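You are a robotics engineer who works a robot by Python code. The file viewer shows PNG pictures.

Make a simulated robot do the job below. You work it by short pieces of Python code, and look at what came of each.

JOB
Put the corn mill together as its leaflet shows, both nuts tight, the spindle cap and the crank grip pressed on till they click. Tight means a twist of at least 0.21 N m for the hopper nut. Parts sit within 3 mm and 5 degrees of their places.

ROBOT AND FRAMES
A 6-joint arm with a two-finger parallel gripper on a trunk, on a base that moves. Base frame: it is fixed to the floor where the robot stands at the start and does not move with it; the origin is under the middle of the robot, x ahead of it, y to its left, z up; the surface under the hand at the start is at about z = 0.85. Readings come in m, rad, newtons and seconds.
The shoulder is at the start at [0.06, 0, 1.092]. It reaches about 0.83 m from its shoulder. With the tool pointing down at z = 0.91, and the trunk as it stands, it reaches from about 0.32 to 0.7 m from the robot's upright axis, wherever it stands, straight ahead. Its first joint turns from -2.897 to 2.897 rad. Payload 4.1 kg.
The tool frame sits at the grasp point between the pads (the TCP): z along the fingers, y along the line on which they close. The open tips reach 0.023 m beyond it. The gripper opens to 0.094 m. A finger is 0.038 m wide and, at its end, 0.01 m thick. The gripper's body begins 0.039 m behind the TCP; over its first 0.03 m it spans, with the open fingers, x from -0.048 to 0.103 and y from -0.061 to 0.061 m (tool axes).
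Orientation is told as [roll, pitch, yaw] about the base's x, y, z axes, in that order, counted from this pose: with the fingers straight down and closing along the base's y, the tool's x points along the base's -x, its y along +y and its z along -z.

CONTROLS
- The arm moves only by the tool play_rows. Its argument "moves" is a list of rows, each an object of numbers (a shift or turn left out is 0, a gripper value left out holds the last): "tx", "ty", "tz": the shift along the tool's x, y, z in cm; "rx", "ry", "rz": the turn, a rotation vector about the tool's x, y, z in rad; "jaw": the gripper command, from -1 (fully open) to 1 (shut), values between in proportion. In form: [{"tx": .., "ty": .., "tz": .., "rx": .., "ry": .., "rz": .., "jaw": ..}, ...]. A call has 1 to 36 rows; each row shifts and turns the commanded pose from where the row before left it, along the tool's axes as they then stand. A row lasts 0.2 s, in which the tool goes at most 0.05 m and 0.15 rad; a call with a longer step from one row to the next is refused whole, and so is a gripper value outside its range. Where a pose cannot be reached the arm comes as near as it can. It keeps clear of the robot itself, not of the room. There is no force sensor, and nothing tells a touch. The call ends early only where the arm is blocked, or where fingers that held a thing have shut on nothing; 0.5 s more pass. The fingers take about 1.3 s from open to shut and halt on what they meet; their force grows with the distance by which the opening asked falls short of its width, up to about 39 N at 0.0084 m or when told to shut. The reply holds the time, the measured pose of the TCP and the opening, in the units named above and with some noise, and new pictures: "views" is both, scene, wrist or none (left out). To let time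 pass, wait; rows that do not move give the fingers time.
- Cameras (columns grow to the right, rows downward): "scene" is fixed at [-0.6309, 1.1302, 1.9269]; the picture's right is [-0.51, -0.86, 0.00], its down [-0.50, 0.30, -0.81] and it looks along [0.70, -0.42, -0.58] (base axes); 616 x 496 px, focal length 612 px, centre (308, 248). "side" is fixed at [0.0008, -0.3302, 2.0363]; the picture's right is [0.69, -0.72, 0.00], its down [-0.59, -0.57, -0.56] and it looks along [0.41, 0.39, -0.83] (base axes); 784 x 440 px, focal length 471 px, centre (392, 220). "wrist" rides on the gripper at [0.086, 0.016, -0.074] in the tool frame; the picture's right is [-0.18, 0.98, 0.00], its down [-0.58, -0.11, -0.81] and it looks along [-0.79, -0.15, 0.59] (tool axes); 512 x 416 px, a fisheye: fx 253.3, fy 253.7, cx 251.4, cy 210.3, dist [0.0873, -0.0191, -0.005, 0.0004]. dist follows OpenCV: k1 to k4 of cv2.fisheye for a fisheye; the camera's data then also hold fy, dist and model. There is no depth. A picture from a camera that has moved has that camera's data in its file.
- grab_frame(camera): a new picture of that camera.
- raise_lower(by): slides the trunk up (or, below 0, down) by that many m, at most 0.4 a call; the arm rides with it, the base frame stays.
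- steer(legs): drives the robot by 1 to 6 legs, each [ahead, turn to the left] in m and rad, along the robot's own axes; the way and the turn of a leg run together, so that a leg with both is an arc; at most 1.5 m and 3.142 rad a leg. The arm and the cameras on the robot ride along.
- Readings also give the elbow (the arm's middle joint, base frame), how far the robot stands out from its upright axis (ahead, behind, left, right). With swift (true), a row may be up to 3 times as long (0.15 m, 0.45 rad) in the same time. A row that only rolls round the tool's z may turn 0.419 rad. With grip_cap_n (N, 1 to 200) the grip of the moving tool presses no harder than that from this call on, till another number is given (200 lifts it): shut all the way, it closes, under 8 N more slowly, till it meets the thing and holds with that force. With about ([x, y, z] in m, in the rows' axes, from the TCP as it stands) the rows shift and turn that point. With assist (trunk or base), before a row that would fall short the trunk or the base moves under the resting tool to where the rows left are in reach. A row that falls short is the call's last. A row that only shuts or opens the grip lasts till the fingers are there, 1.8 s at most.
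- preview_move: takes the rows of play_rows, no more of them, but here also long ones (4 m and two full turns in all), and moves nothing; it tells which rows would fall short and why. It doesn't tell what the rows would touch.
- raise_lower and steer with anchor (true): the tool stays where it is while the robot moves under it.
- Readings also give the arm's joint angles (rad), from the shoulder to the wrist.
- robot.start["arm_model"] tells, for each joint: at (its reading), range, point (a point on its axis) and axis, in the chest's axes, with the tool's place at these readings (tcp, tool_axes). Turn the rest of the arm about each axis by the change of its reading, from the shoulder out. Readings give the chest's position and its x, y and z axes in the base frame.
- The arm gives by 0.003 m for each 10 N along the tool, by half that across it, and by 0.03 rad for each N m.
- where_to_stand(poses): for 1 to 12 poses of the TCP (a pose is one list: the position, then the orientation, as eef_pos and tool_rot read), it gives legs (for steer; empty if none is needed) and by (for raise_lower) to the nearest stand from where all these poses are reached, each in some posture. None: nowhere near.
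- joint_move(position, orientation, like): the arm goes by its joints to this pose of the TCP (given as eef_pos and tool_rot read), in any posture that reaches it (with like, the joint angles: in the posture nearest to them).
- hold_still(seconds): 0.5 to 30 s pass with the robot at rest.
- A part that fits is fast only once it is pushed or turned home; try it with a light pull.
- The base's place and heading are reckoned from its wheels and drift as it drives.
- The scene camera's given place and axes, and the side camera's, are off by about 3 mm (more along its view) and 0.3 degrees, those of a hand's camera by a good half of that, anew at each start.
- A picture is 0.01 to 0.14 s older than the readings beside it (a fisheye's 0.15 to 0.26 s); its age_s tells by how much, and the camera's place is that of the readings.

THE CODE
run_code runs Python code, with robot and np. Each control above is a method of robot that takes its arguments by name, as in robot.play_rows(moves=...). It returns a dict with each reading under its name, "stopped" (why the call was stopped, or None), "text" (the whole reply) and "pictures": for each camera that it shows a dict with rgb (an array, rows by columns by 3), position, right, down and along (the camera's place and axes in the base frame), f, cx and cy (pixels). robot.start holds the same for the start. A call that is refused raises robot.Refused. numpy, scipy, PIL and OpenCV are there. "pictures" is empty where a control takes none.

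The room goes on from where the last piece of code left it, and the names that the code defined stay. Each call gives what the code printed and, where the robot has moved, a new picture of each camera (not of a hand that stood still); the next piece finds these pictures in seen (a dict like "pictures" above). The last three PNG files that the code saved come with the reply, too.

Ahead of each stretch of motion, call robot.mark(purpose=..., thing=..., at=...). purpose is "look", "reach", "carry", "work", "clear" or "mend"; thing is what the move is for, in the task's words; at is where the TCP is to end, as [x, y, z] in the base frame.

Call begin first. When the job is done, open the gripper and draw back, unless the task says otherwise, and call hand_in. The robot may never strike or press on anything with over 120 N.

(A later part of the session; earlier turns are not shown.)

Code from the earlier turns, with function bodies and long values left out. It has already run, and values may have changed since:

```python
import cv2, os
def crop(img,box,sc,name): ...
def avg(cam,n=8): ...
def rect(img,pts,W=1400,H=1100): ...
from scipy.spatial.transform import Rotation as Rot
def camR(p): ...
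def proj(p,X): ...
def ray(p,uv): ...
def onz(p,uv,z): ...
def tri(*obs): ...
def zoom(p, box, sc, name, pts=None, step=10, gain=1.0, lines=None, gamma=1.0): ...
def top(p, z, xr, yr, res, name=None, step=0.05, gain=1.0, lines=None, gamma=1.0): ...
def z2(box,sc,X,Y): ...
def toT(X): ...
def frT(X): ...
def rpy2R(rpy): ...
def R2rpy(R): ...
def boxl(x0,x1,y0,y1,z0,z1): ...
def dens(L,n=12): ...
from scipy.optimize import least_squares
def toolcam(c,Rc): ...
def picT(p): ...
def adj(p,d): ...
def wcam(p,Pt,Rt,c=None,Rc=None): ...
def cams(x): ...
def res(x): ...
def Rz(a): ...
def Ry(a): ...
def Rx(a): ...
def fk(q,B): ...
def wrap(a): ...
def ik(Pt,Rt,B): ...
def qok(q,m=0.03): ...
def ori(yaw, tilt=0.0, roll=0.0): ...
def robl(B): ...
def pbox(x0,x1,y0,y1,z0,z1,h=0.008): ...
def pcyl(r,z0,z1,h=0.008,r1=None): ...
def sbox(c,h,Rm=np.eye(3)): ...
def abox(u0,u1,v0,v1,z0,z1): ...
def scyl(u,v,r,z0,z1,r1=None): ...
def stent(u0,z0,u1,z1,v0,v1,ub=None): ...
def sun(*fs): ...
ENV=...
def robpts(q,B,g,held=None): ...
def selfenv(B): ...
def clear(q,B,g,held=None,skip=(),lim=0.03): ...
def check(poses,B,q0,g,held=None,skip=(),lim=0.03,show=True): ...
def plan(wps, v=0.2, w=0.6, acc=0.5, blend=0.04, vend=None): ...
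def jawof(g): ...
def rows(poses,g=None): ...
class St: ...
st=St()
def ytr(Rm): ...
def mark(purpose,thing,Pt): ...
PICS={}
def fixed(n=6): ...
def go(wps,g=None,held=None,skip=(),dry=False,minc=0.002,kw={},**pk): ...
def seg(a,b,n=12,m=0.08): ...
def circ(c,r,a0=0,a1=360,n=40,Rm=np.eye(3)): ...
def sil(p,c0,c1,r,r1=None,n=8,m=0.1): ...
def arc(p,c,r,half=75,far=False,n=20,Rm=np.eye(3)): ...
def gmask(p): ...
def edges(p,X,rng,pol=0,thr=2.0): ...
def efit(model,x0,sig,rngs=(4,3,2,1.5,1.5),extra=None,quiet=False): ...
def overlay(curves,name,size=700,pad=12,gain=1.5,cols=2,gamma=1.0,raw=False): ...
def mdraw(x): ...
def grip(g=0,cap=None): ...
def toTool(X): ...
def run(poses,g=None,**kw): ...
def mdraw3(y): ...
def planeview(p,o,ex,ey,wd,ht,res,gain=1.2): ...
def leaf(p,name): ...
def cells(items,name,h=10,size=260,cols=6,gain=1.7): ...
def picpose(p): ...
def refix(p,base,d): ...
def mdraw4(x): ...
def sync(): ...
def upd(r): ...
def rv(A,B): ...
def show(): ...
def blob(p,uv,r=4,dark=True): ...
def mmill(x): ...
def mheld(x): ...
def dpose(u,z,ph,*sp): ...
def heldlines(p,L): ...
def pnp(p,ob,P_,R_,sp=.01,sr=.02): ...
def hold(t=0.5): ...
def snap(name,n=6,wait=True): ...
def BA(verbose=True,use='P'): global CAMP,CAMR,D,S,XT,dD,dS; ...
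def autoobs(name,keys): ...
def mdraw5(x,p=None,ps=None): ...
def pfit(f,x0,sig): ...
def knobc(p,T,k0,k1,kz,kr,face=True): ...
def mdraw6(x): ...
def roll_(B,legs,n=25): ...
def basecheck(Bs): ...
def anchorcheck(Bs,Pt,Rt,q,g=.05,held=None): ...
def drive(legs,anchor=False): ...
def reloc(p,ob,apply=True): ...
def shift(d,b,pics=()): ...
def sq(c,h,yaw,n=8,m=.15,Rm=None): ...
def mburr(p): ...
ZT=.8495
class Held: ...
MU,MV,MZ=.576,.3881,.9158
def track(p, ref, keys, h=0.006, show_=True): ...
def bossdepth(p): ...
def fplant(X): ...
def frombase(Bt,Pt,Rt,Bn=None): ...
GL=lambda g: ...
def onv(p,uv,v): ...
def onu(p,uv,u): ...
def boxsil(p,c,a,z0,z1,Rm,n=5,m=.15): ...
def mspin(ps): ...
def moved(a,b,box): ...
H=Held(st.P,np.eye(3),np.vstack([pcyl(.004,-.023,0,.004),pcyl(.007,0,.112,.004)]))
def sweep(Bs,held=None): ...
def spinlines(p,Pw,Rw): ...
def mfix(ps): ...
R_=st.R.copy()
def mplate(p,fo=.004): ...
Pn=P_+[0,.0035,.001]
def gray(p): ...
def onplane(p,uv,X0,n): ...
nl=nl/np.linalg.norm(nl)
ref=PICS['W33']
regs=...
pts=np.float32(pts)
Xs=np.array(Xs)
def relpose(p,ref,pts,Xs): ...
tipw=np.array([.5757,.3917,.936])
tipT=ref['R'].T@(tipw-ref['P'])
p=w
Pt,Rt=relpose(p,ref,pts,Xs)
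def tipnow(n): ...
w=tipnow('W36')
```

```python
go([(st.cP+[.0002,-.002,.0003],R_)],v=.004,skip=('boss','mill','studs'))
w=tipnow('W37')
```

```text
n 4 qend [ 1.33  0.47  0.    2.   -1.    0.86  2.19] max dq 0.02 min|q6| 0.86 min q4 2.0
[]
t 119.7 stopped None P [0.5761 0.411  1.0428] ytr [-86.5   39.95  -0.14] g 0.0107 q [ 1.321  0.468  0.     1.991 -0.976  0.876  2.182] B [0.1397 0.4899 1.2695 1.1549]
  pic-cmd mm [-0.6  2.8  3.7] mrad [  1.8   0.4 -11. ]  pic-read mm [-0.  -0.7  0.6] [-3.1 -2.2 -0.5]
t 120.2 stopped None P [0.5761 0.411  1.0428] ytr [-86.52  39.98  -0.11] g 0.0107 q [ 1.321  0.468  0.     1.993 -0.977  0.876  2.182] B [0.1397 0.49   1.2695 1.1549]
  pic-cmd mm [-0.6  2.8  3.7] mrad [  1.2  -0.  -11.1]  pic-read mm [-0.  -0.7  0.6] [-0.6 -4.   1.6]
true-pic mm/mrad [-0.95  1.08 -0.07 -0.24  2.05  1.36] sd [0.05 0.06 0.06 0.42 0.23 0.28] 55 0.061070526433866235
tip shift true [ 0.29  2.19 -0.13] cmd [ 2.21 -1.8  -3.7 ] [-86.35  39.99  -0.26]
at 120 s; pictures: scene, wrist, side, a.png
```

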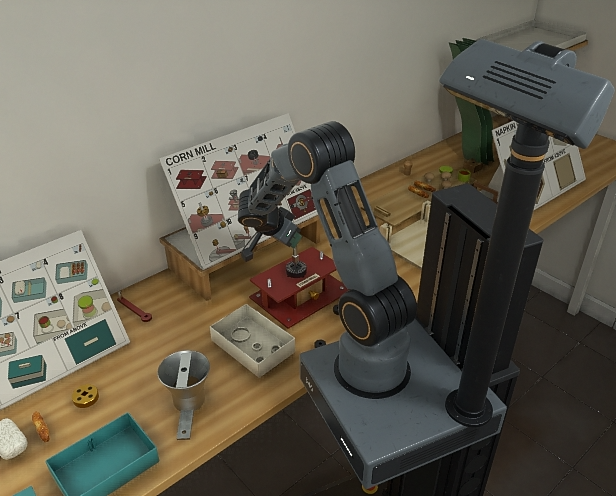

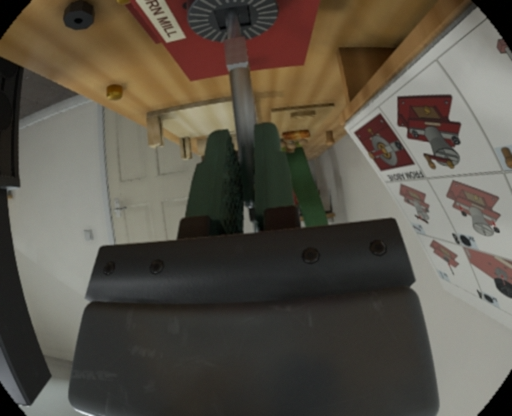

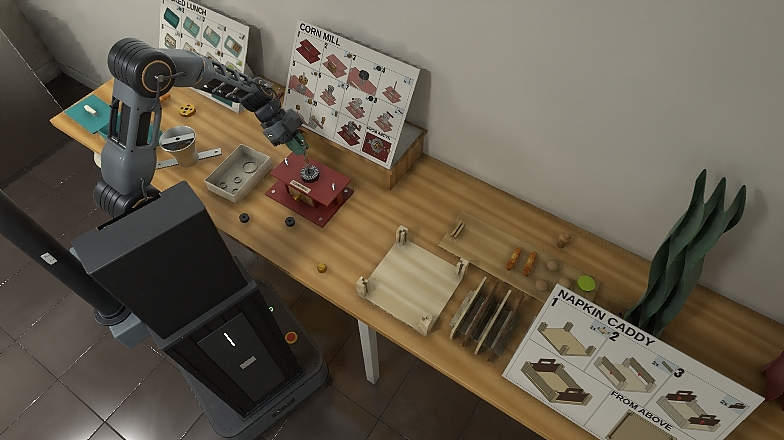

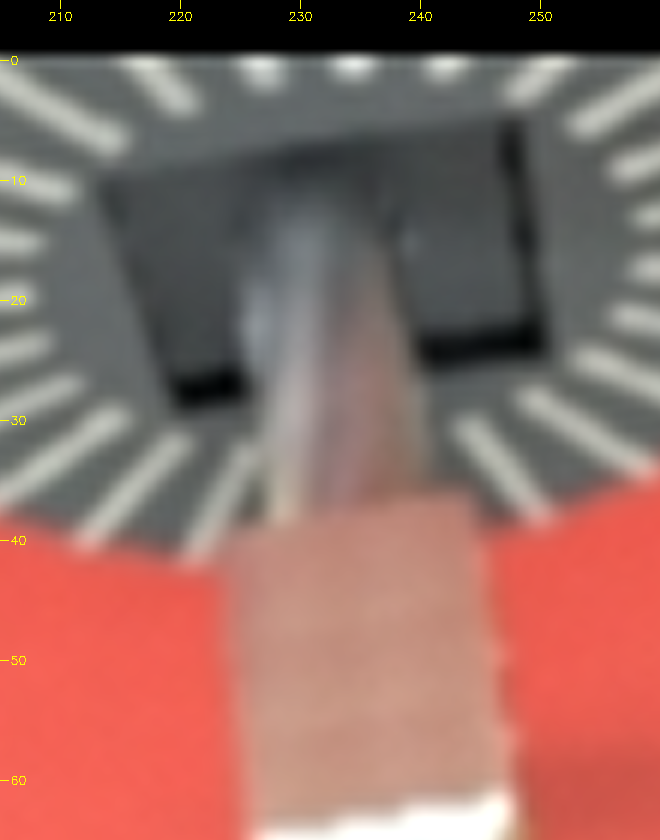

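```python
go([(st.cP+[-.0003,.0005,-.005],R_)],v=.012,skip=('boss','mill','studs'))
w=tipnow('W38')
```

```text
n 4 qend [ 1.33  0.48  0.    2.   -1.01  0.85  2.21] max dq 0.02 min|q6| 0.85 min q4 2.0
[]
t 120.9 stopped None P [0.576  0.4118 1.042 ] ytr [-86.58  40.31  -0.05] g 0.0107 q [ 1.318  0.473  0.     1.99  -0.984  0.881  2.192] B [0.1391 0.49   1.2695 1.1551]
  pic-cmd mm [-0.3  3.1  7.9] mrad [ -4.3  -1.2 -11.4]  pic-read mm [-0.3 -0.   0. ] [ 0.6 -0.8 -0.9]
t 121.4 stopped None P [0.5758 0.4102 1.0421] ytr [-86.43  40.52  -0.18] g 0.0107 q [ 1.316  0.473  0.     1.99  -0.986  0.883  2.194] B [0.1391 0.49   1.2695 1.1549]
  pic-cmd mm [-0.5  1.6  7.9] mrad [ -8.2   0.4 -10.2]  pic-read mm [-0.7 -1.8  0.1] [-0.2  0.1 -1.1]
true-pic mm/mrad [-0.38  2.21  0.35 -0.17  1.05 -0.2 ] sd [0.05 0.05 0.05 0.31 0.2  0.24] 55 0.032445285884307395
tip shift true [ 0.65  1.55 -0.25] cmd [ 1.91 -1.3  -8.7 ] [-86.39  40.53  -0.26]
at 121 s; pictures: scene, wrist, side, a.png
```

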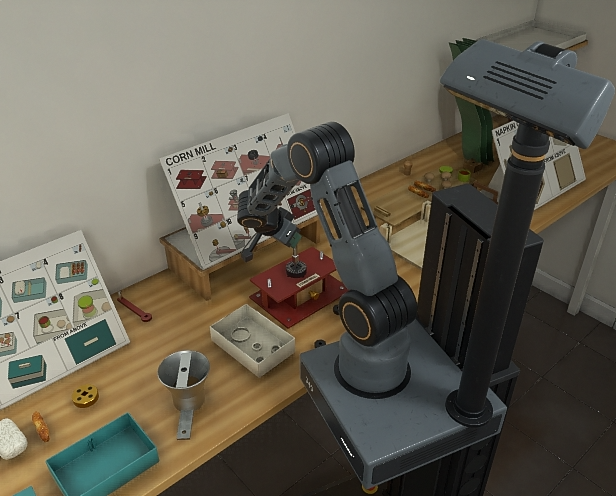

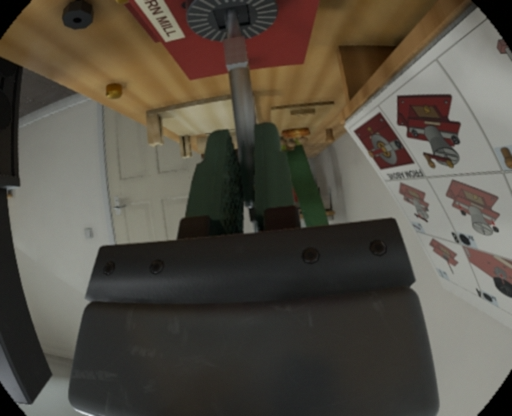

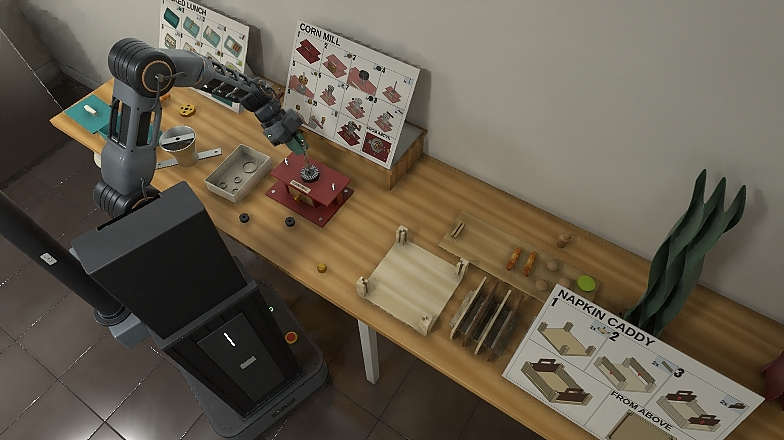

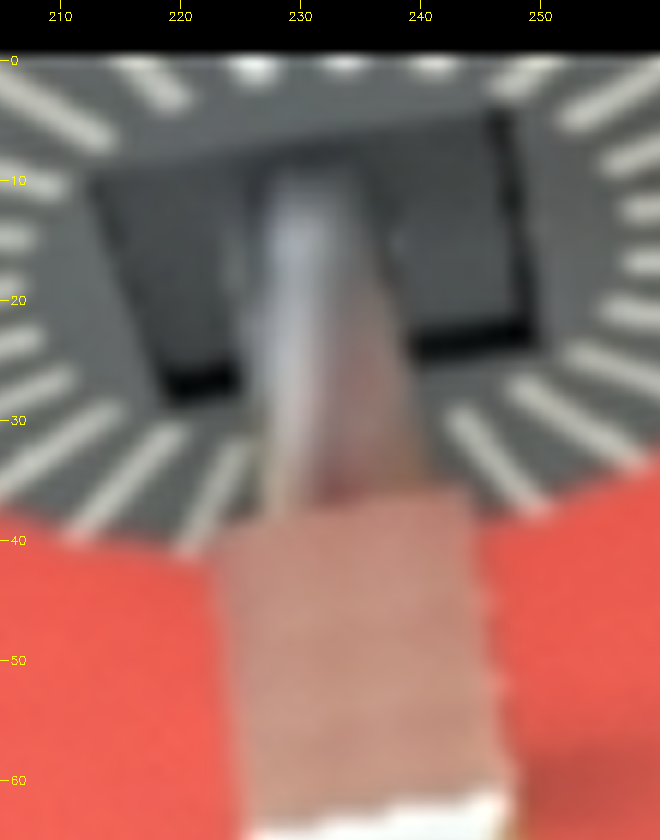

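```python
go([(st.cP+[-.0005,0,.008],R_)],v=.02,skip=('boss','mill','studs'))
w=tipnow('W39')
def inhand(p,r=PICS['W34']):
    c=np.float32([[245,37.5],[224,41],[247.5,62.5],[227,65]]); n,s,e=cv2.calcOpticalFlowPyrLK(gray(r),gray(p),c,None,winSize=(9,9),maxLevel=1); return np.round(n-c,2).tolist()
for k in range(30,40): print(k,inhand(PICS['W%d'%k]))
```

```text
n 4 qend [ 1.33  0.47  0.    2.   -0.99  0.86  2.18] max dq 0.03 min|q6| 0.85 min q4 2.0
[]
t 122.5 stopped None P [0.5735 0.4093 1.042 ] ytr [-86.63  39.94   0.12] g 0.0107 q [ 1.323  0.463  0.     2.    -0.984  0.873  2.189] B [0.1403 0.4898 1.2695 1.1545]
  pic-cmd mm [-2.4  0.6 -0.2] mrad [  2.1  -3.  -10.3]  pic-read mm [-3.  -2.1 -0.9] [-1.  -3.2  0.2]
t 123.0 stopped None P [0.5734 0.4092 1.042 ] ytr [-86.59  39.98   0.07] g 0.0107 q [ 1.323  0.463  0.     2.    -0.984  0.873  2.189] B [0.1403 0.4898 1.2695 1.1546]
  pic-cmd mm [-2.4  0.5 -0.2] mrad [  1.4  -2.4 -10.4]  pic-read mm [-3.  -2.  -0.9] [ 0.4 -2.4  0.2]
true-pic mm/mrad [ 0.59  1.55  0.74 -1.58  2.1   0.74] sd [0.05 0.05 0.06 0.33 0.21 0.24] 55 0.04042652449476236
tip shift true [-0.55  0.74 -0.14] cmd [ 1.41 -1.3  -0.7 ] [-86.45  40.06  -0.09]
30 [[-4.909999847412109, -6.800000190734863], [-3.690000057220459, -10.460000038146973], [2.75, -8.970000267028809], [-38.779998779296875, 7.489999771118164]]
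31 [[-0.9300000071525574, -1.149999976158142], [-1.2400000095367432, -2.0999999046325684], [-0.5099999904632568, 0.05999999865889549], [0.25999999046325684, -0.029999999329447746]]
32 [[-2.1600000858306885, -1.2300000190734863], [-1.7400000095367432, -0.9800000190734863], [-0.8100000023841858, -0.07999999821186066], [-0.8999999761581421, 0.12999999523162842]]
33 [[-1.8200000524520874, -0.7900000214576721], [-1.6699999570846558, -0.8899999856948853], [-1.1200000047683716, 0.11999999731779099], [-0.5699999928474426, 0.25]]
34 [[0.0, 0.0], [0.0, 0.0], [0.0, 0.0], [0.0, 0.0]]
35 [[0.5299999713897705, 1.9700000286102295], [2.619999885559082, 0.2800000011920929], [0.7799999713897705, -0.12999999523162842], [-0.11999999731779099, 0.14000000059604645]]
36 [[-1.0, 1.8700000047683716], [0.5299999713897705, 1.1299999952316284], [-0.7300000190734863, 0.1899999976158142], [-0.09000000357627869, 0.17000000178813934]]
37 [[-3.319999933242798, -0.699999988079071], [-1.0, -0.10000000149011612], [-0.8600000143051147, -0.4699999988079071], [-1.159999966621399, -0.8100000023841858]]
38 [[-3.700000047683716, -1.0199999809265137], [-1.4500000476837158, -0.6600000262260437], [-1.3899999856948853, -0.6299999952316284], [-1.4800000190734863, -0.7799999713897705]]
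39 [[-0.9700000286102295, -0.05000000074505806], [-0.6800000071525574, -0.7200000286102295], [-0.9700000286102295, -0.9300000071525574], [-1.4800000190734863, -0.8600000143051147]]
at 123 s; pictures: scene, wrist, side, a.png
```

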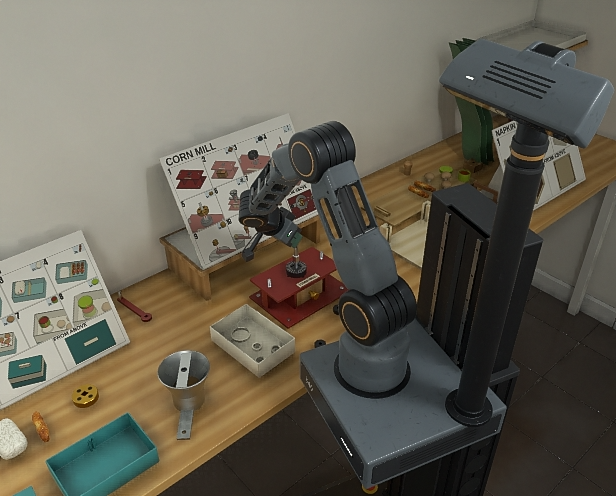

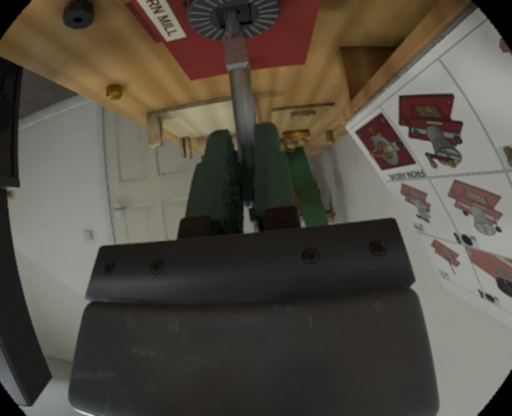

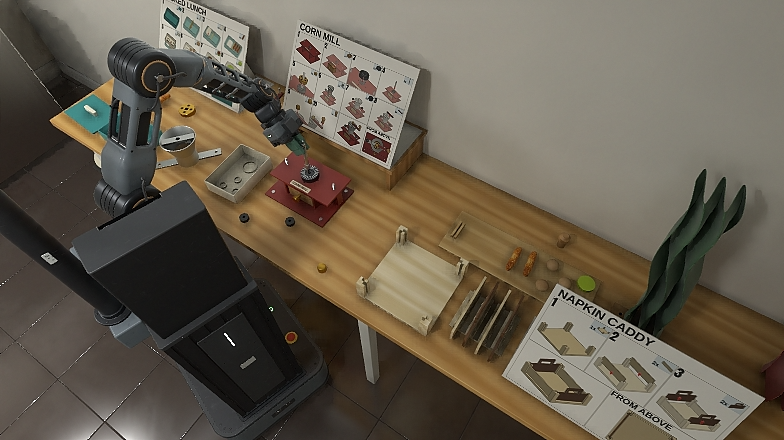

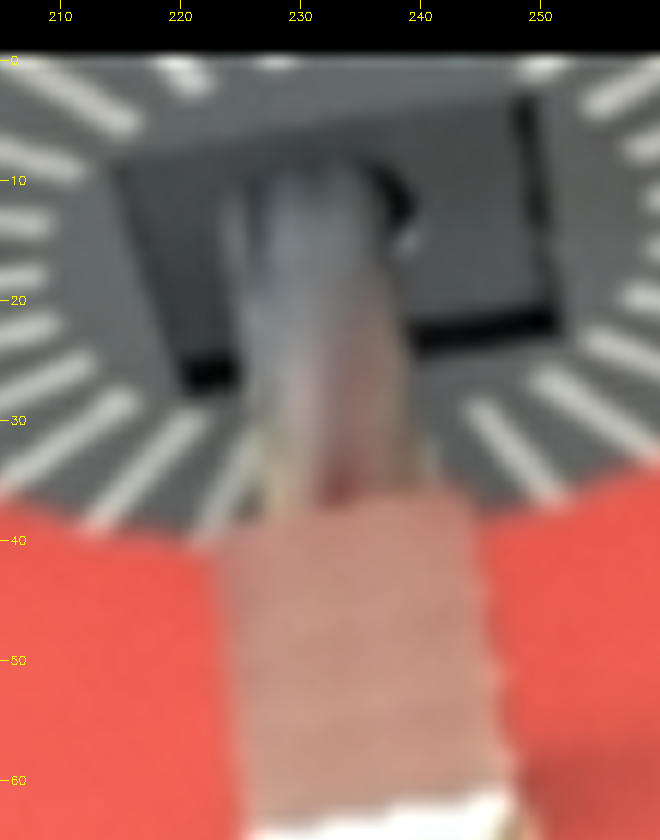

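```python
go([(st.cP+[.0016,0,-.0003],R_),(st.cP+[.0016,0,-.0028],R_)],v=.004,blend=.0004,skip=('boss','mill','studs'))
w=tipnow('W40'); print(inhand(w))
```

```text
n 7 qend [ 1.33  0.47  0.    2.   -1.    0.86  2.19] max dq 0.01 min|q6| 0.86 min q4 2.0
[]
t 124.2 stopped None P [0.5769 0.41   1.0417] ytr [-86.61  40.11   0.16] g 0.0107 q [ 1.321  0.469  0.     1.991 -0.984  0.876  2.189] B [0.14   0.4899 1.2695 1.1548]
  pic-cmd mm [-0.6  1.4  2.4] mrad [-0.8 -3.7 -9.6]  pic-read mm [-0.5 -1.  -0.6] [ 0.1 -3.6 -0.1]
t 124.7 stopped None P [0.5769 0.4101 1.0417] ytr [-86.6   40.2    0.15] g 0.0107 q [ 1.319  0.469  0.     1.991 -0.986  0.878  2.19 ] B [0.14   0.4899 1.2695 1.1547]
  pic-cmd mm [-0.5  1.4  2.3] mrad [-2.3 -3.7 -9.5]  pic-read mm [-0.4 -1.  -0.6] [-0.4 -3.6  1.1]
true-pic mm/mrad [-0.91  1.25  0.9  -1.73  3.34  0.18] sd [0.05 0.05 0.06 0.33 0.2  0.25] 55 0.033429428792928206
tip shift true [ 1.43  0.95 -0.2 ] cmd [ 3.01 -1.3  -3.5 ] [-86.42  40.28  -0.11]
[[-4.650000095367432, -1.2699999809265137], [-3.190000057220459, 0.14000000059604645], [-1.2799999713897705, -0.6700000166893005], [-1.4199999570846558, -0.8299999833106995]]
at 125 s; pictures: scene, wrist, side, a.png
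```

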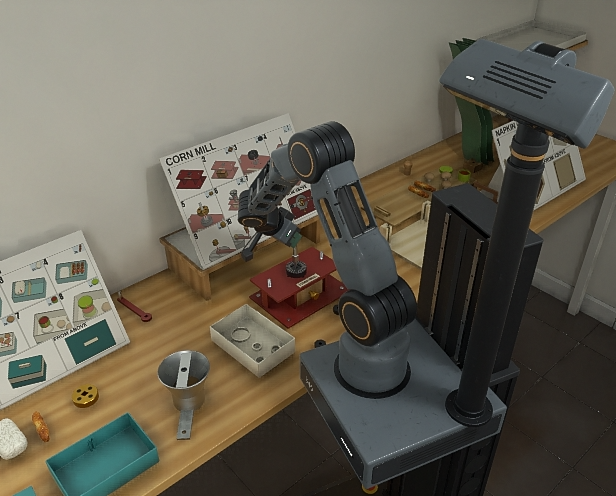

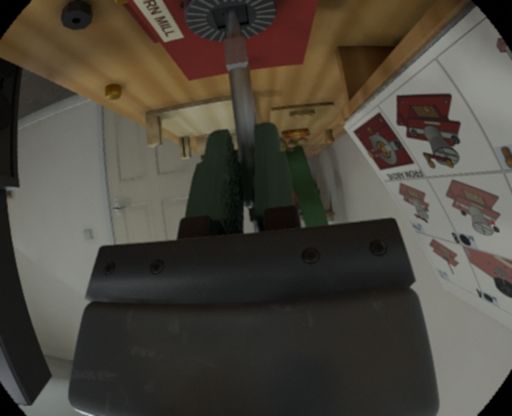

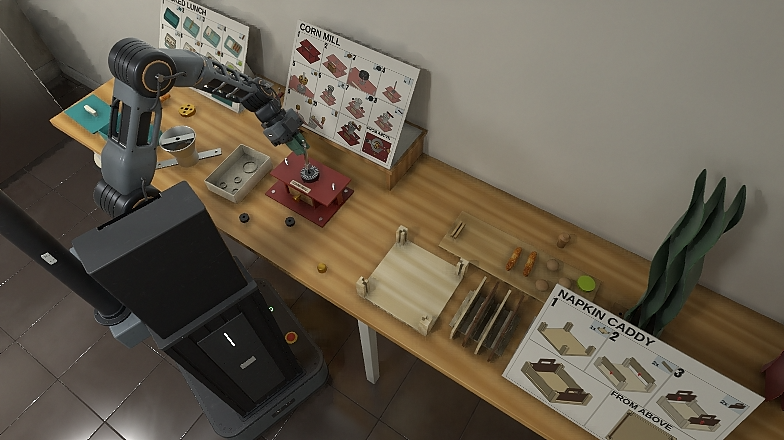

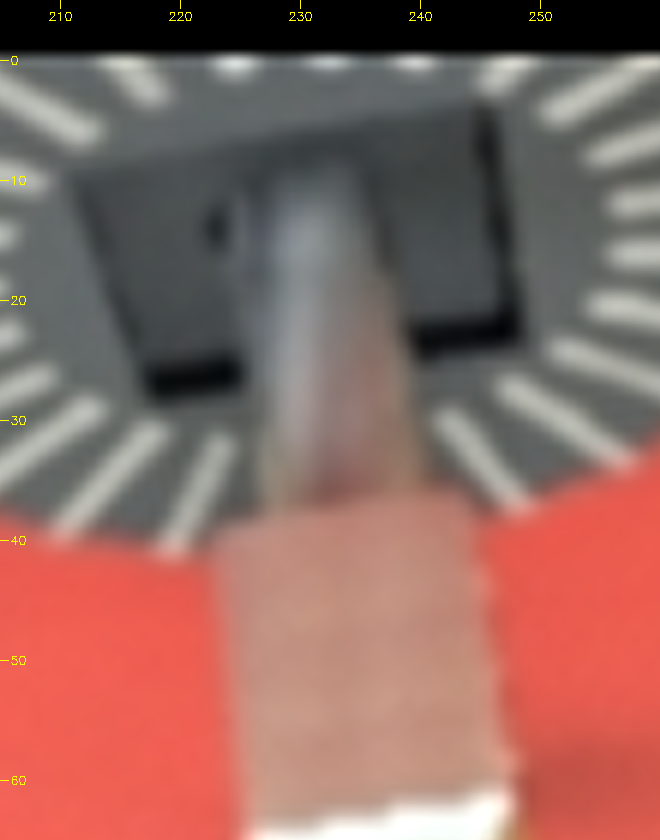

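```python
go([(st.cP+[-.0005,-.0004,.001],R_),(st.cP+[-.0005,-.0016,.001],R_)],v=.003,blend=.0004,skip=('boss','mill','studs'))
w=tipnow('W41'); print(inhand(w))
```

```text
n 6 qend [ 1.33  0.47  0.    2.   -1.    0.86  2.19] max dq 0.02 min|q6| 0.86 min q4 2.0
[]
t 125.8 stopped None P [0.5768 0.4098 1.0417] ytr [-86.64  40.09   0.26] g 0.0107 q [ 1.321  0.468  0.     1.993 -0.986  0.874  2.19 ] B [0.1402 0.4899 1.2695 1.1546]
  pic-cmd mm [-0.1  2.8  1.4] mrad [-0.3 -5.  -9. ]  pic-read mm [-0.4 -1.1 -0.6] [ 0.6 -4.2  0.9]
t 126.3 stopped None P [0.5764 0.4102 1.043 ] ytr [-86.64  40.04   0.26] g 0.0107 q [ 1.321  0.466  0.     1.995 -0.986  0.873  2.19 ] B [0.1402 0.4899 1.2695 1.1547]
  pic-cmd mm [-0.6  3.2  2.7] mrad [ 0.6 -4.9 -9. ]  pic-read mm [-0.7 -0.4  0.7] [ 0.3 -1.9  1.9]
true-pic mm/mrad [-0.73  0.77 -0.37 -1.46  1.71  0.45] sd [0.06 0.06 0.06 0.43 0.24 0.31] 55 0.07728286286760523
tip shift true [ 1.38  0.92 -0.16] cmd [ 2.51 -2.9  -2.5 ] [-86.53  40.12   0.12]
[[-5.0, -1.7300000190734863], [-3.240000009536743, 0.10000000149011612], [-1.1399999856948853, -0.8299999833106995], [-1.4500000476837158, -0.9800000190734863]]
at 126 s; pictures: scene, wrist, side, a.png
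```

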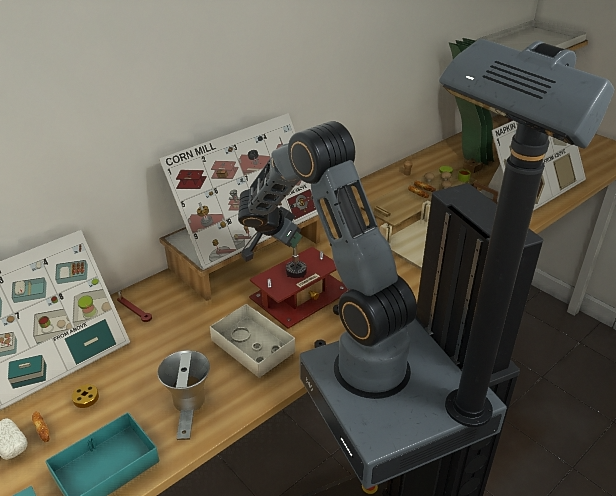

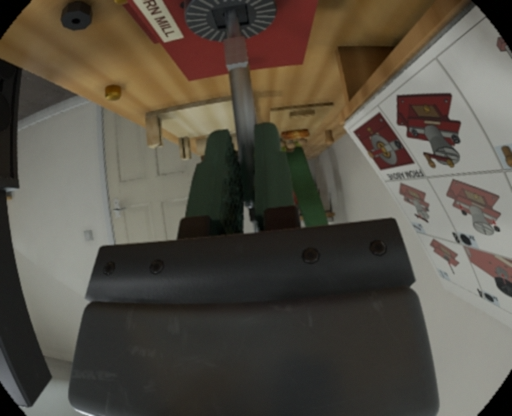

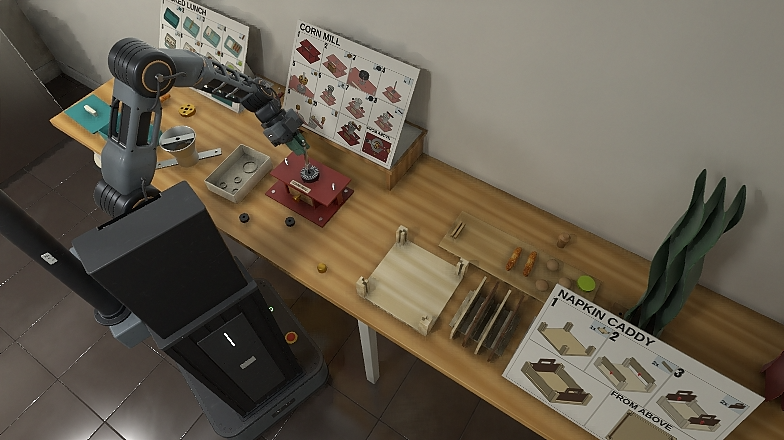

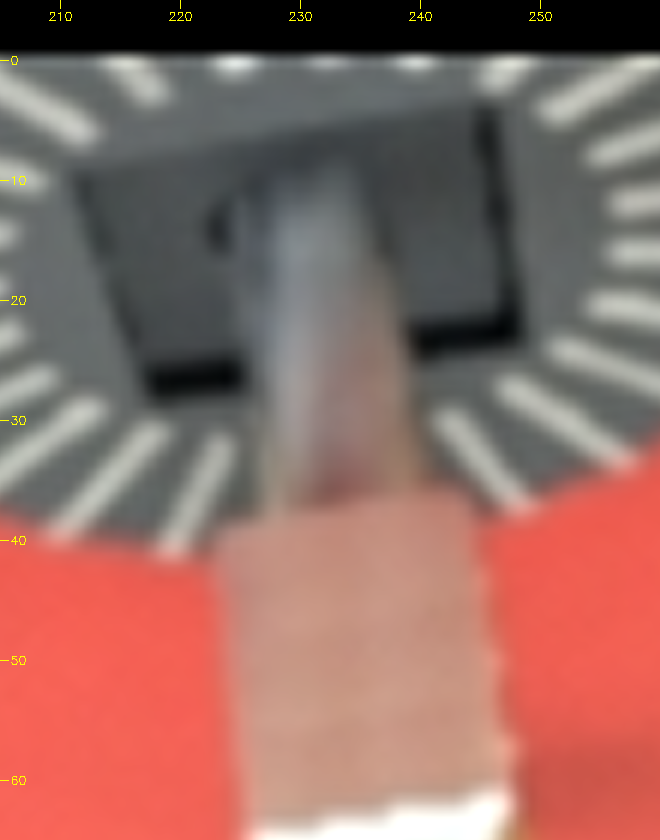

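```python
go([(st.cP+[-.0007,-.0016,.0004],R_)],v=.003,skip=('boss','mill','studs'))
w=tipnow('W42'); print(inhand(w))
```

```text
n 5 qend [ 1.34  0.47  0.    2.   -1.    0.86  2.19] max dq 0.01 min|q6| 0.86 min q4 2.0
[]
t 127.4 stopped None P [0.5745 0.4078 1.0407] ytr [-86.73  40.03   0.38] g 0.0107 q [ 1.328  0.464  0.     2.002 -0.993  0.864  2.196] B [0.1405 0.4898 1.2695 1.1546]
  pic-cmd mm [-1.7  2.3 -0. ] mrad [ 0.8 -6.5 -9.3]  pic-read mm [-0.6 -1.4 -0.4] [-3.6 -0.7 -2.9]
t 127.9 stopped None P [0.5745 0.4078 1.0408] ytr [-86.73  40.04   0.36] g 0.0107 q [ 1.328  0.464  0.     2.002 -0.993  0.864  2.196] B [0.1405 0.4898 1.2695 1.1546]
  pic-cmd mm [-1.8  2.3  0.1] mrad [ 0.6 -6.4 -9.3]  pic-read mm [-0.6 -1.4 -0.4] [-3.9 -0.5 -2.9]
true-pic mm/mrad [-0.3   0.46  0.65  0.27  0.96  0.9 ] sd [0.08 0.06 0.07 0.34 0.25 0.32] 55 0.09363858242177514
tip shift true [ 0.18 -1.67 -1.38] cmd [ 1.81 -4.5  -2.1 ] [-86.63  40.02   0.29]
[[-2.1700000762939453, -0.25999999046325684], [-1.7899999618530273, -0.7300000190734863], [-1.2699999809265137, -0.38999998569488525], [-0.7900000214576721, -0.699999988079071]]
at 128 s; pictures: scene, wrist, side, a.png
```

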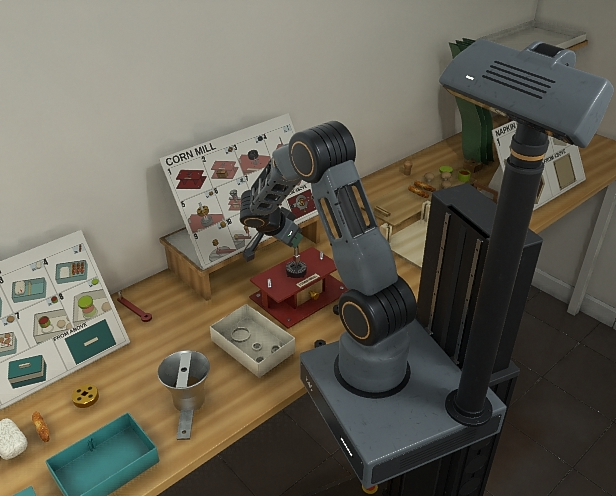

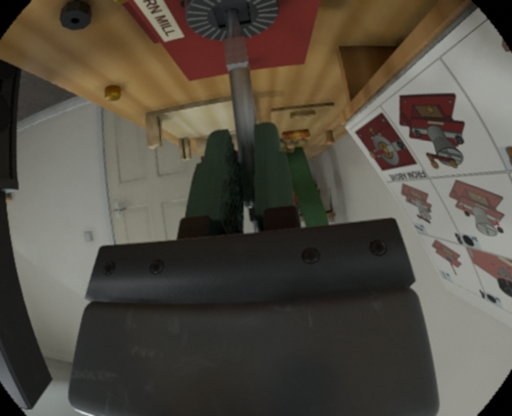

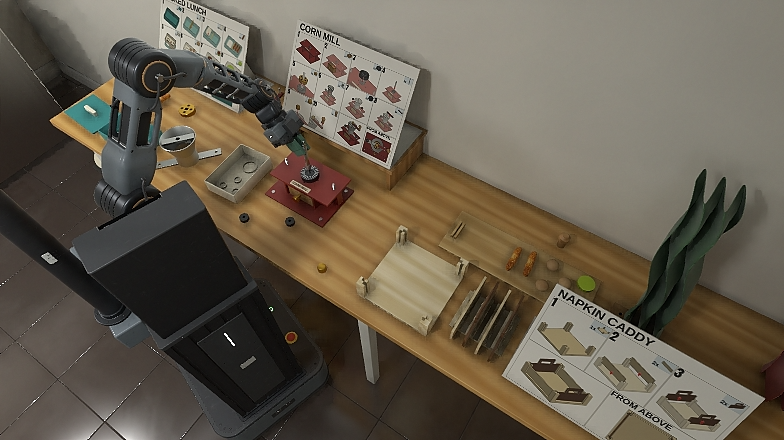

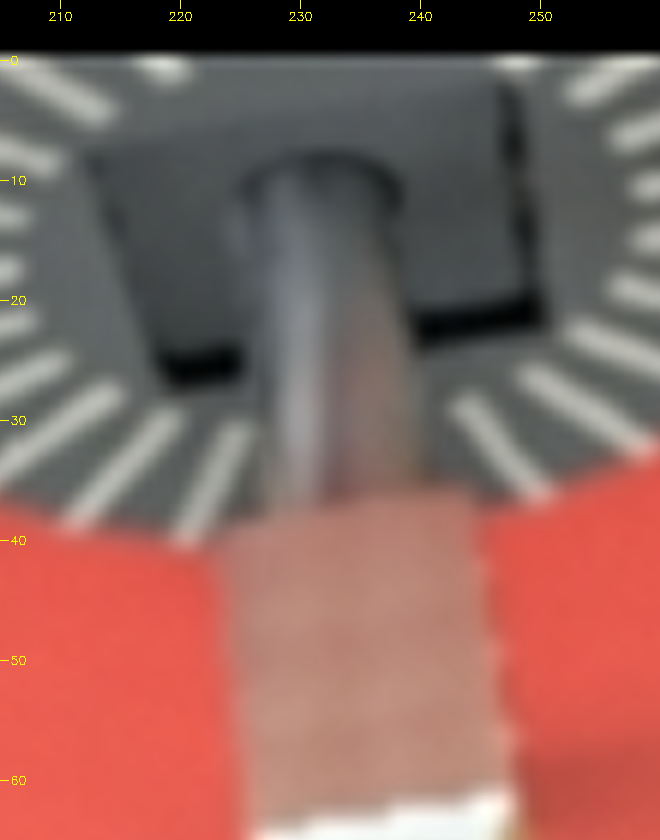

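```python
go([(st.cP+[0,.0006,-.007],R_)],v=.015,skip=('boss','mill','studs'))
w=tipnow('W43'); print(inhand(w))
```

```text
n 4 qend [ 1.34  0.48  0.    2.   -1.01  0.85  2.21] max dq 0.01 min|q6| 0.85 min q4 2.0
[]
t 128.8 stopped None P [0.5745 0.4066 1.0342] ytr [-86.46  40.06   0.02] g 0.0107 q [ 1.328  0.483  0.     1.998 -1.     0.859  2.206] B [0.1404 0.4899 1.2695 1.1546]
  pic-cmd mm [-1.7  0.6  0.5] mrad [ 0.1 -1.8 -8.6]  pic-read mm [-2.6 -0.9 -0.4] [-3.  -2.   1.9]
t 129.3 stopped None P [0.5745 0.4067 1.0342] ytr [-86.49  40.03   0.06] g 0.0107 q [ 1.328  0.482  0.     1.998 -1.     0.859  2.206] B [0.1404 0.4898 1.2695 1.1546]
  pic-cmd mm [-1.8  0.6  0.4] mrad [ 0.6 -2.3 -8.6]  pic-read mm [-2.6 -0.8 -0.4] [-2.6 -1.   0.7]
true-pic mm/mrad [ 0.24  1.54  0.62  1.61  1.76 -0.33] sd [0.05 0.05 0.05 0.39 0.21 0.25] 55 0.048007209918552014
tip shift true [ 0.14 -1.55 -8.11] cmd [ 1.81 -3.9  -9.1 ] [-86.43  39.93  -0.06]
[[1.409999966621399, -0.18000000715255737], [5.730000019073486, -2.2799999713897705], [-0.800000011920929, -0.47999998927116394], [-0.8700000047683716, -0.6200000047683716]]
at 129 s; pictures: scene, wrist, side, a.png
```

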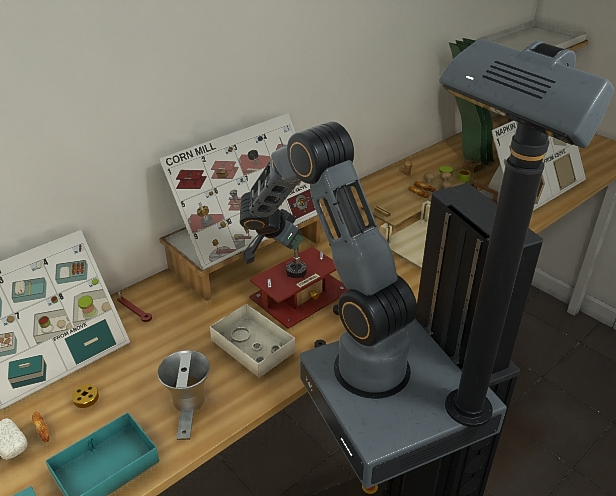

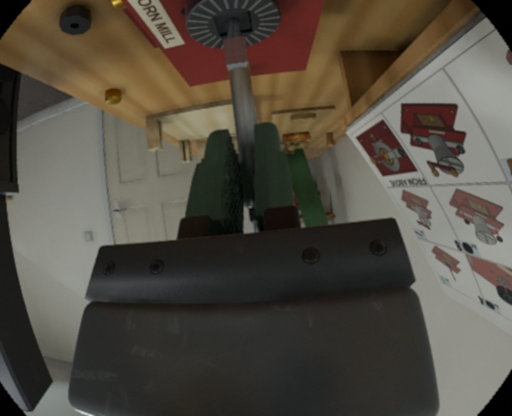

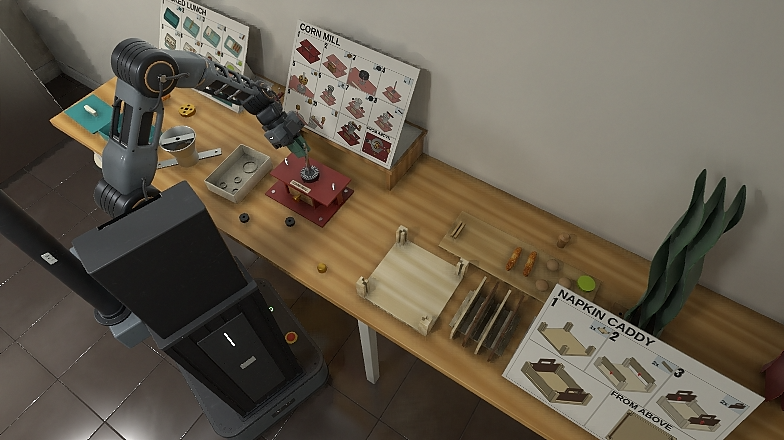

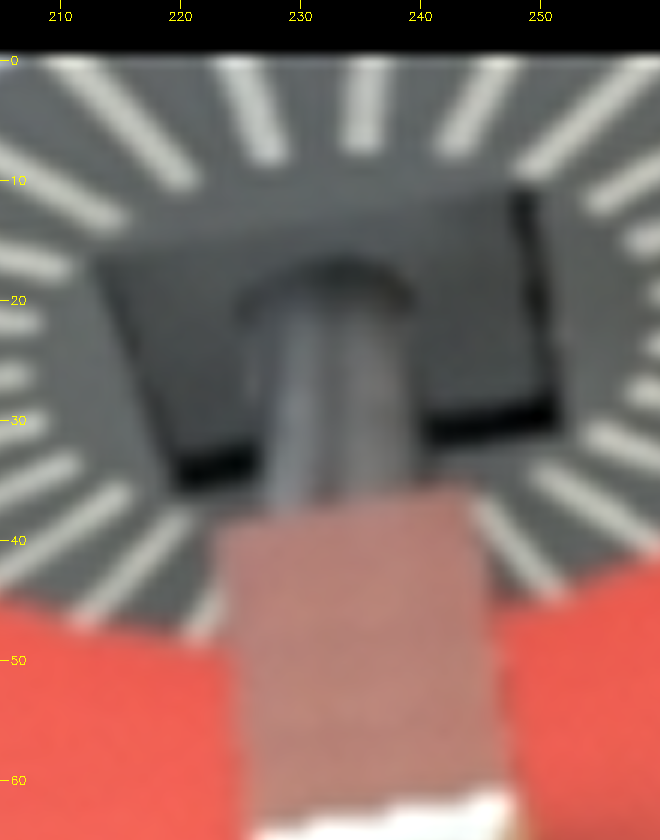

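```python
mark('work','spindle',st.cP+[0,0,-.018])
go([(st.cP+[0,0,-.014],R_,.04),(st.cP+[0,0,-.0215],R_,.015)],blend=.002,skip=('boss','mill','studs'))
w=tipnow('W44'); print(inhand(w)); zoom(w,(185,5,290,95),8,'a.png',gain=2.2)
```

```text
n 6 qend [ 1.34  0.53  0.    2.   -1.05  0.82  2.27] max dq 0.02 min|q6| 0.82 min q4 2.0
[]
t 130.5 stopped None P [0.5756 0.4087 1.0197] ytr [-86.47  40.33   0.01] g 0.0107 q [ 1.326  0.524  0.     1.997 -1.035  0.841  2.255] B [0.1392 0.4892 1.2695 1.1553]
  pic-cmd mm [-0.7  2.6  7.4] mrad [-4.8 -2.  -8.8]  pic-read mm [-1.2 -0.3  0.2] [-3.   0.4 -0.2]
t 131.0 stopped None P [0.5756 0.4088 1.0197] ytr [-86.49  40.43   0.04] g 0.0107 q [ 1.325  0.524  0.     1.998 -1.037  0.843  2.258] B [0.1391 0.4892 1.2695 1.155 ]
  pic-cmd mm [-0.7  2.7  7.4] mrad [-6.4 -2.5 -8.9]  pic-read mm [-1.1 -0.3  0.3] [-2.7  1.6 -1.6]
true-pic mm/mrad [-0.72 -0.01 -0.23  3.44  0.99  0.86] sd [0.06 0.07 0.07 0.57 0.29 0.33] 55 0.1606640029658024
tip shift true [  0.43  -1.54 -23.37] cmd [  1.81  -3.9  -30.6 ] [-86.41  40.23  -0.01]
[[4.840000152587891, 20.84000015258789], [32.65999984741211, 16.3799991607666], [-1.0499999523162842, -0.5799999833106995], [6.03000020980835, 14.180000305175781]]
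at 131 s; pictures: scene, wrist, side, a.png
```

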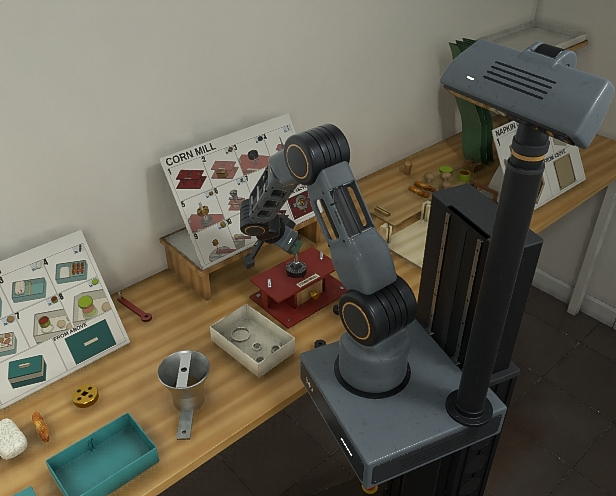

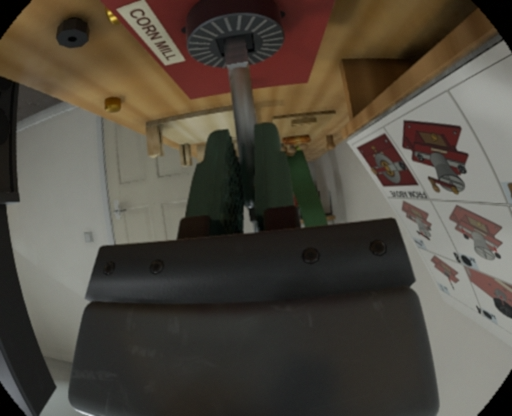

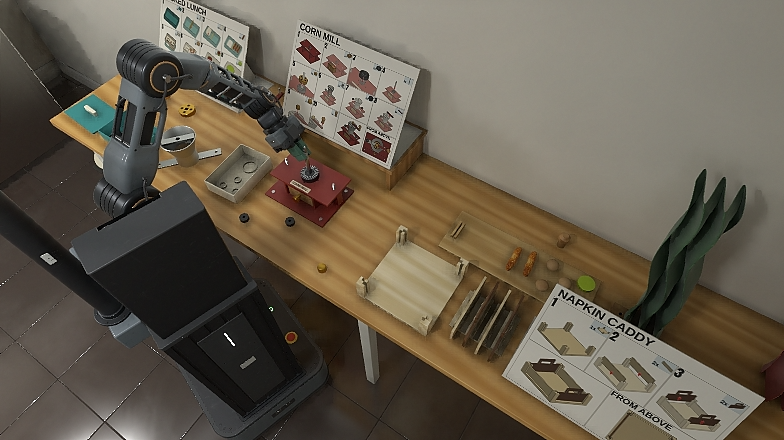

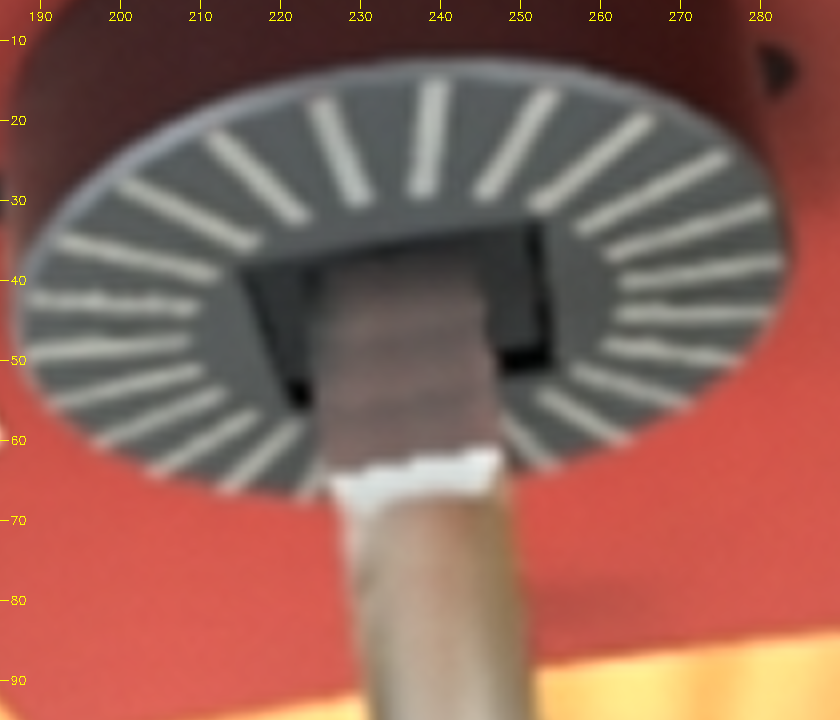

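```python
ENV['spindle']=scyl(MU,MV,.006,.93,1.045)
UB=np.array([.6088,.9893,ZT]); ubpts=pcyl(.0275,0,.014,.005)
def grasp_up(yaw,tilt,c=UB,gap=.0015,ahead=.002):
    R=ori(yaw,tilt); f=R[:,2]*[1,1,0]; f/=np.linalg.norm(f); return c+[0,0,gap]-f*ahead-R@[-.019,0,.023],R
for yaw in (-68,-80,-90,-100,-112,-135,-158):
    Pg,Rg=grasp_up(yaw,-46); print('yaw',yaw,Pg); check([(Pg,Rg)],st.B,st.q,.075,skip=('upper','table'))
    for dy in (-22,68):
        if -140<yaw+dy<-60:
            for z in (1.055,.9332):
                Pg,Rg=grasp_up(yaw+dy,-46,np.array([MU,MV,z])); print('  place',yaw+dy,z,end=' '); check([(Pg,Rg)],st.B,st.q,.055,skip=('upper',))
```

```text
yaw -68 [0.6108 0.9843 0.8806]
n 1 qend [0.7  1.34 0.   0.92 1.   1.   1.13] max dq 2.04 min|q6| 1.0 min q4 0.92
[]
  place -90 1.055 n 1 qend [1.88 0.65 0.   1.56 0.63 1.49 0.72] max dq 1.67 min|q6| 1.49 min q4 1.56
[(('fing', 'spindle'), (0.0244, 0))]
  place -90 0.9332 n 1 qend [1.88 0.89 0.   1.55 0.66 1.3  0.58] max dq 1.7 min|q6| 1.3 min q4 1.55
[(('fing', 'boss'), (0.0007, 0)), (('body', 'spindle'), (0.0093, 0)), (('cam', 'spindle'), (0.0114, 0)), (('fing', 'mill'), (0.0182, 0)), (('fing', 'spindle'), (0.0215, 0)), (('bodyC', 'studs'), (0.0278, 0))]
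yaw -80 [0.6097 0.984  0.8806]
n 1 qend [0.69 1.25 0.   1.12 1.17 0.8  1.1 ] max dq 2.21 min|q6| 0.8 min q4 1.12
[]
  place -102 1.055 n 1 qend [1.9  0.59 0.   1.67 0.73 1.36 0.8 ] max dq 1.77 min|q6| 1.36 min q4 1.67
[(('fing', 'spindle'), (0.0244, 0))]
  place -102 0.9332 n 1 qend [1.9  0.84 0.   1.67 0.79 1.18 0.63] max dq 1.83 min|q6| 1.18 min q4 1.67
[(('fing', 'boss'), (0.0007, 0)), (('body', 'spindle'), (0.0093, 0)), (('cam', 'spindle'), (0.0114, 0)), (('fing', 'mill'), (0.0182, 0)), (('fing', 'spindle'), (0.0215, 0)), (('bodyC', 'studs'), (0.0271, 0))]
yaw -90 [0.6088 0.984  0.8806]
n 1 qend [0.67 1.19 0.   1.25 1.34 0.65 1.06] max dq 2.38 min|q6| 0.65 min q4 1.25
[]
  place -112 1.055 n 1 qend [1.92 0.53 0.   1.77 0.82 1.24 0.86] max dq 1.86 min|q6| 1.24 min q4 1.77
[(('fing', 'spindle'), (0.0244, 0))]
  place -112 0.9332 n 1 qend [1.92 0.79 0.   1.76 0.91 1.08 0.65] max dq 1.94 min|q6| 1.08 min q4 1.76
[(('fing', 'boss'), (0.0007, 0)), (('body', 'spindle'), (0.0093, 0)), (('cam', 'spindle'), (0.0114, 0)), (('fing', 'mill'), (0.0182, 0)), (('fing', 'spindle'), (0.0215, 0)), (('bodyC', 'studs'), (0.0277, 0))]
yaw -100 [0.6079 0.984  0.8806]
limit at 0 [ 0.6402  1.144   0.      1.3535 -1.5767 -0.5227  4.1293]
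n 1 qend [ 0.64  1.14  0.    1.35 -1.58 -0.52  4.13] max dq 1.87 min|q6| 0.52 min q4 1.35
[]
  place -122 1.055 n 1 qend [1.93 0.47 0.   1.87 0.91 1.13 0.92] max dq 1.95 min|q6| 1.13 min q4 1.87
[(('fing', 'spindle'), (0.0244, 0))]
  place -122 0.9332 n 1 qend [1.93 0.75 0.   1.86 1.04 0.98 0.66] max dq 2.08 min|q6| 0.98 min q4 1.86
[(('fing', 'boss'), (0.0007, 0)), (('body', 'spindle'), (0.0093, 0)), (('cam', 'spindle'), (0.0114, 0)), (('fing', 'mill'), (0.0182, 0)), (('fing', 'spindle'), (0.0215, 0))]
yaw -112 [0.6068 0.9843 0.8806]
limit at 0 [ 0.5976  1.106   0.      1.4417 -1.2188 -0.387   3.9602]
n 1 qend [ 0.6   1.11  0.    1.44 -1.22 -0.39  3.96] max dq 1.7 min|q6| 0.39 min q4 1.44
[(('wrist', 'hopper'), (0.0219, 0))]
  place -134 1.055 n 1 qend [1.93 0.4  0.   1.98 1.04 0.98 0.97] max dq 2.07 min|q6| 0.98 min q4 1.98
[(('fing', 'spindle'), (0.0244, 0))]
  place -134 0.9332 n 1 qend [1.93 0.7  0.   1.97 1.24 0.86 0.64] max dq 2.28 min|q6| 0.86 min q4 1.97
[(('fing', 'boss'), (0.0007, 0)), (('body', 'spindle'), (0.0093, 0)), (('cam', 'spindle'), (0.0114, 0)), (('fing', 'mill'), (0.0182, 0)), (('fing', 'spindle'), (0.0215, 0))]
yaw -135 [0.605  0.9855 0.8806]
limit at 0 [ 0.4969  1.0769  0.      1.5109 -0.0372 -0.2492  3.1688]
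n 1 qend [ 0.5   1.08  0.    1.51 -0.04 -0.25  3.17] max dq 1.09 min|q6| 0.25 min q4 1.51
[(('wrist', 'hopper'), (0.0244, 0))]
  place -67 1.055 n 1 qend [1.81 0.77 0.   1.36 0.44 1.7  0.53] max dq 1.73 min|q6| 1.7 min q4 1.36
[(('fing', 'spindle'), (0.0244, 0))]
  place -67 0.9332 n 1 qend [1.81 0.99 0.   1.35 0.44 1.5  0.44] max dq 1.82 min|q6| 1.5 min q4 1.35
[(('fing', 'boss'), (0.0007, 0)), (('body', 'spindle'), (0.0093, 0)), (('cam', 'spindle'), (0.0114, 0)), (('fing', 'mill'), (0.0182, 0)), (('fing', 'spindle'), (0.0215, 0)), (('bodyC', 'studs'), (0.0286, 0))]
yaw -158 [0.6038 0.9873 0.8806]
n 1 qend [ 0.4   1.1   0.    1.45  1.18 -0.38  2.35] max dq 2.21 min|q6| 0.38 min q4 1.45
[(('bodyC', 'teal'), (0.0248, 0))]
  place -90 1.055 n 1 qend [1.88 0.65 0.   1.56 0.63 1.49 0.72] max dq 1.67 min|q6| 1.49 min q4 1.56
[(('fing', 'spindle'), (0.0244, 0))]
  place -90 0.9332 n 1 qend [1.88 0.89 0.   1.55 0.66 1.3  0.58] max dq 1.7 min|q6| 1.3 min q4 1.55
[(('fing', 'boss'), (0.0007, 0)), (('body', 'spindle'), (0.0093, 0)), (('cam', 'spindle'), (0.0114, 0)), (('fing', 'mill'), (0.0182, 0)), (('fing', 'spindle'), (0.0215, 0)), (('bodyC', 'studs'), (0.0278, 0))]
at 131 s; pictures: none, as the robot has not moved
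```

```python
Pg,Rg=grasp_up(-72,-46)
c0=(st.cP.copy(),st.cR.copy())
st.cP=c0[0]+[0,0,.006]
wp=[(st.cP+[0,.06,.03],R_,.15),([.585,.72,1.06],ori(-72,-10),.25),(Pg+[0.002,-.012,.045],Rg,.22)]
ps=go(wp,g=([0,.3,.8,1],[.03,.03,.078,.078]),dry=True,blend=[.05,.15],w=.6,v=.25)
st.cP,st.cR=c0
```

```text
n 20 qend [0.72 1.18 0.   1.1  1.03 0.95 1.13] max dq 0.15 min|q6| 0.83 min q4 1.1
[(('fing', 'spindle'), (0.0069, 1)), (('body', 'spindle'), (0.0262, 0))]
at 131 s; pictures: none, as the robot has not moved
```

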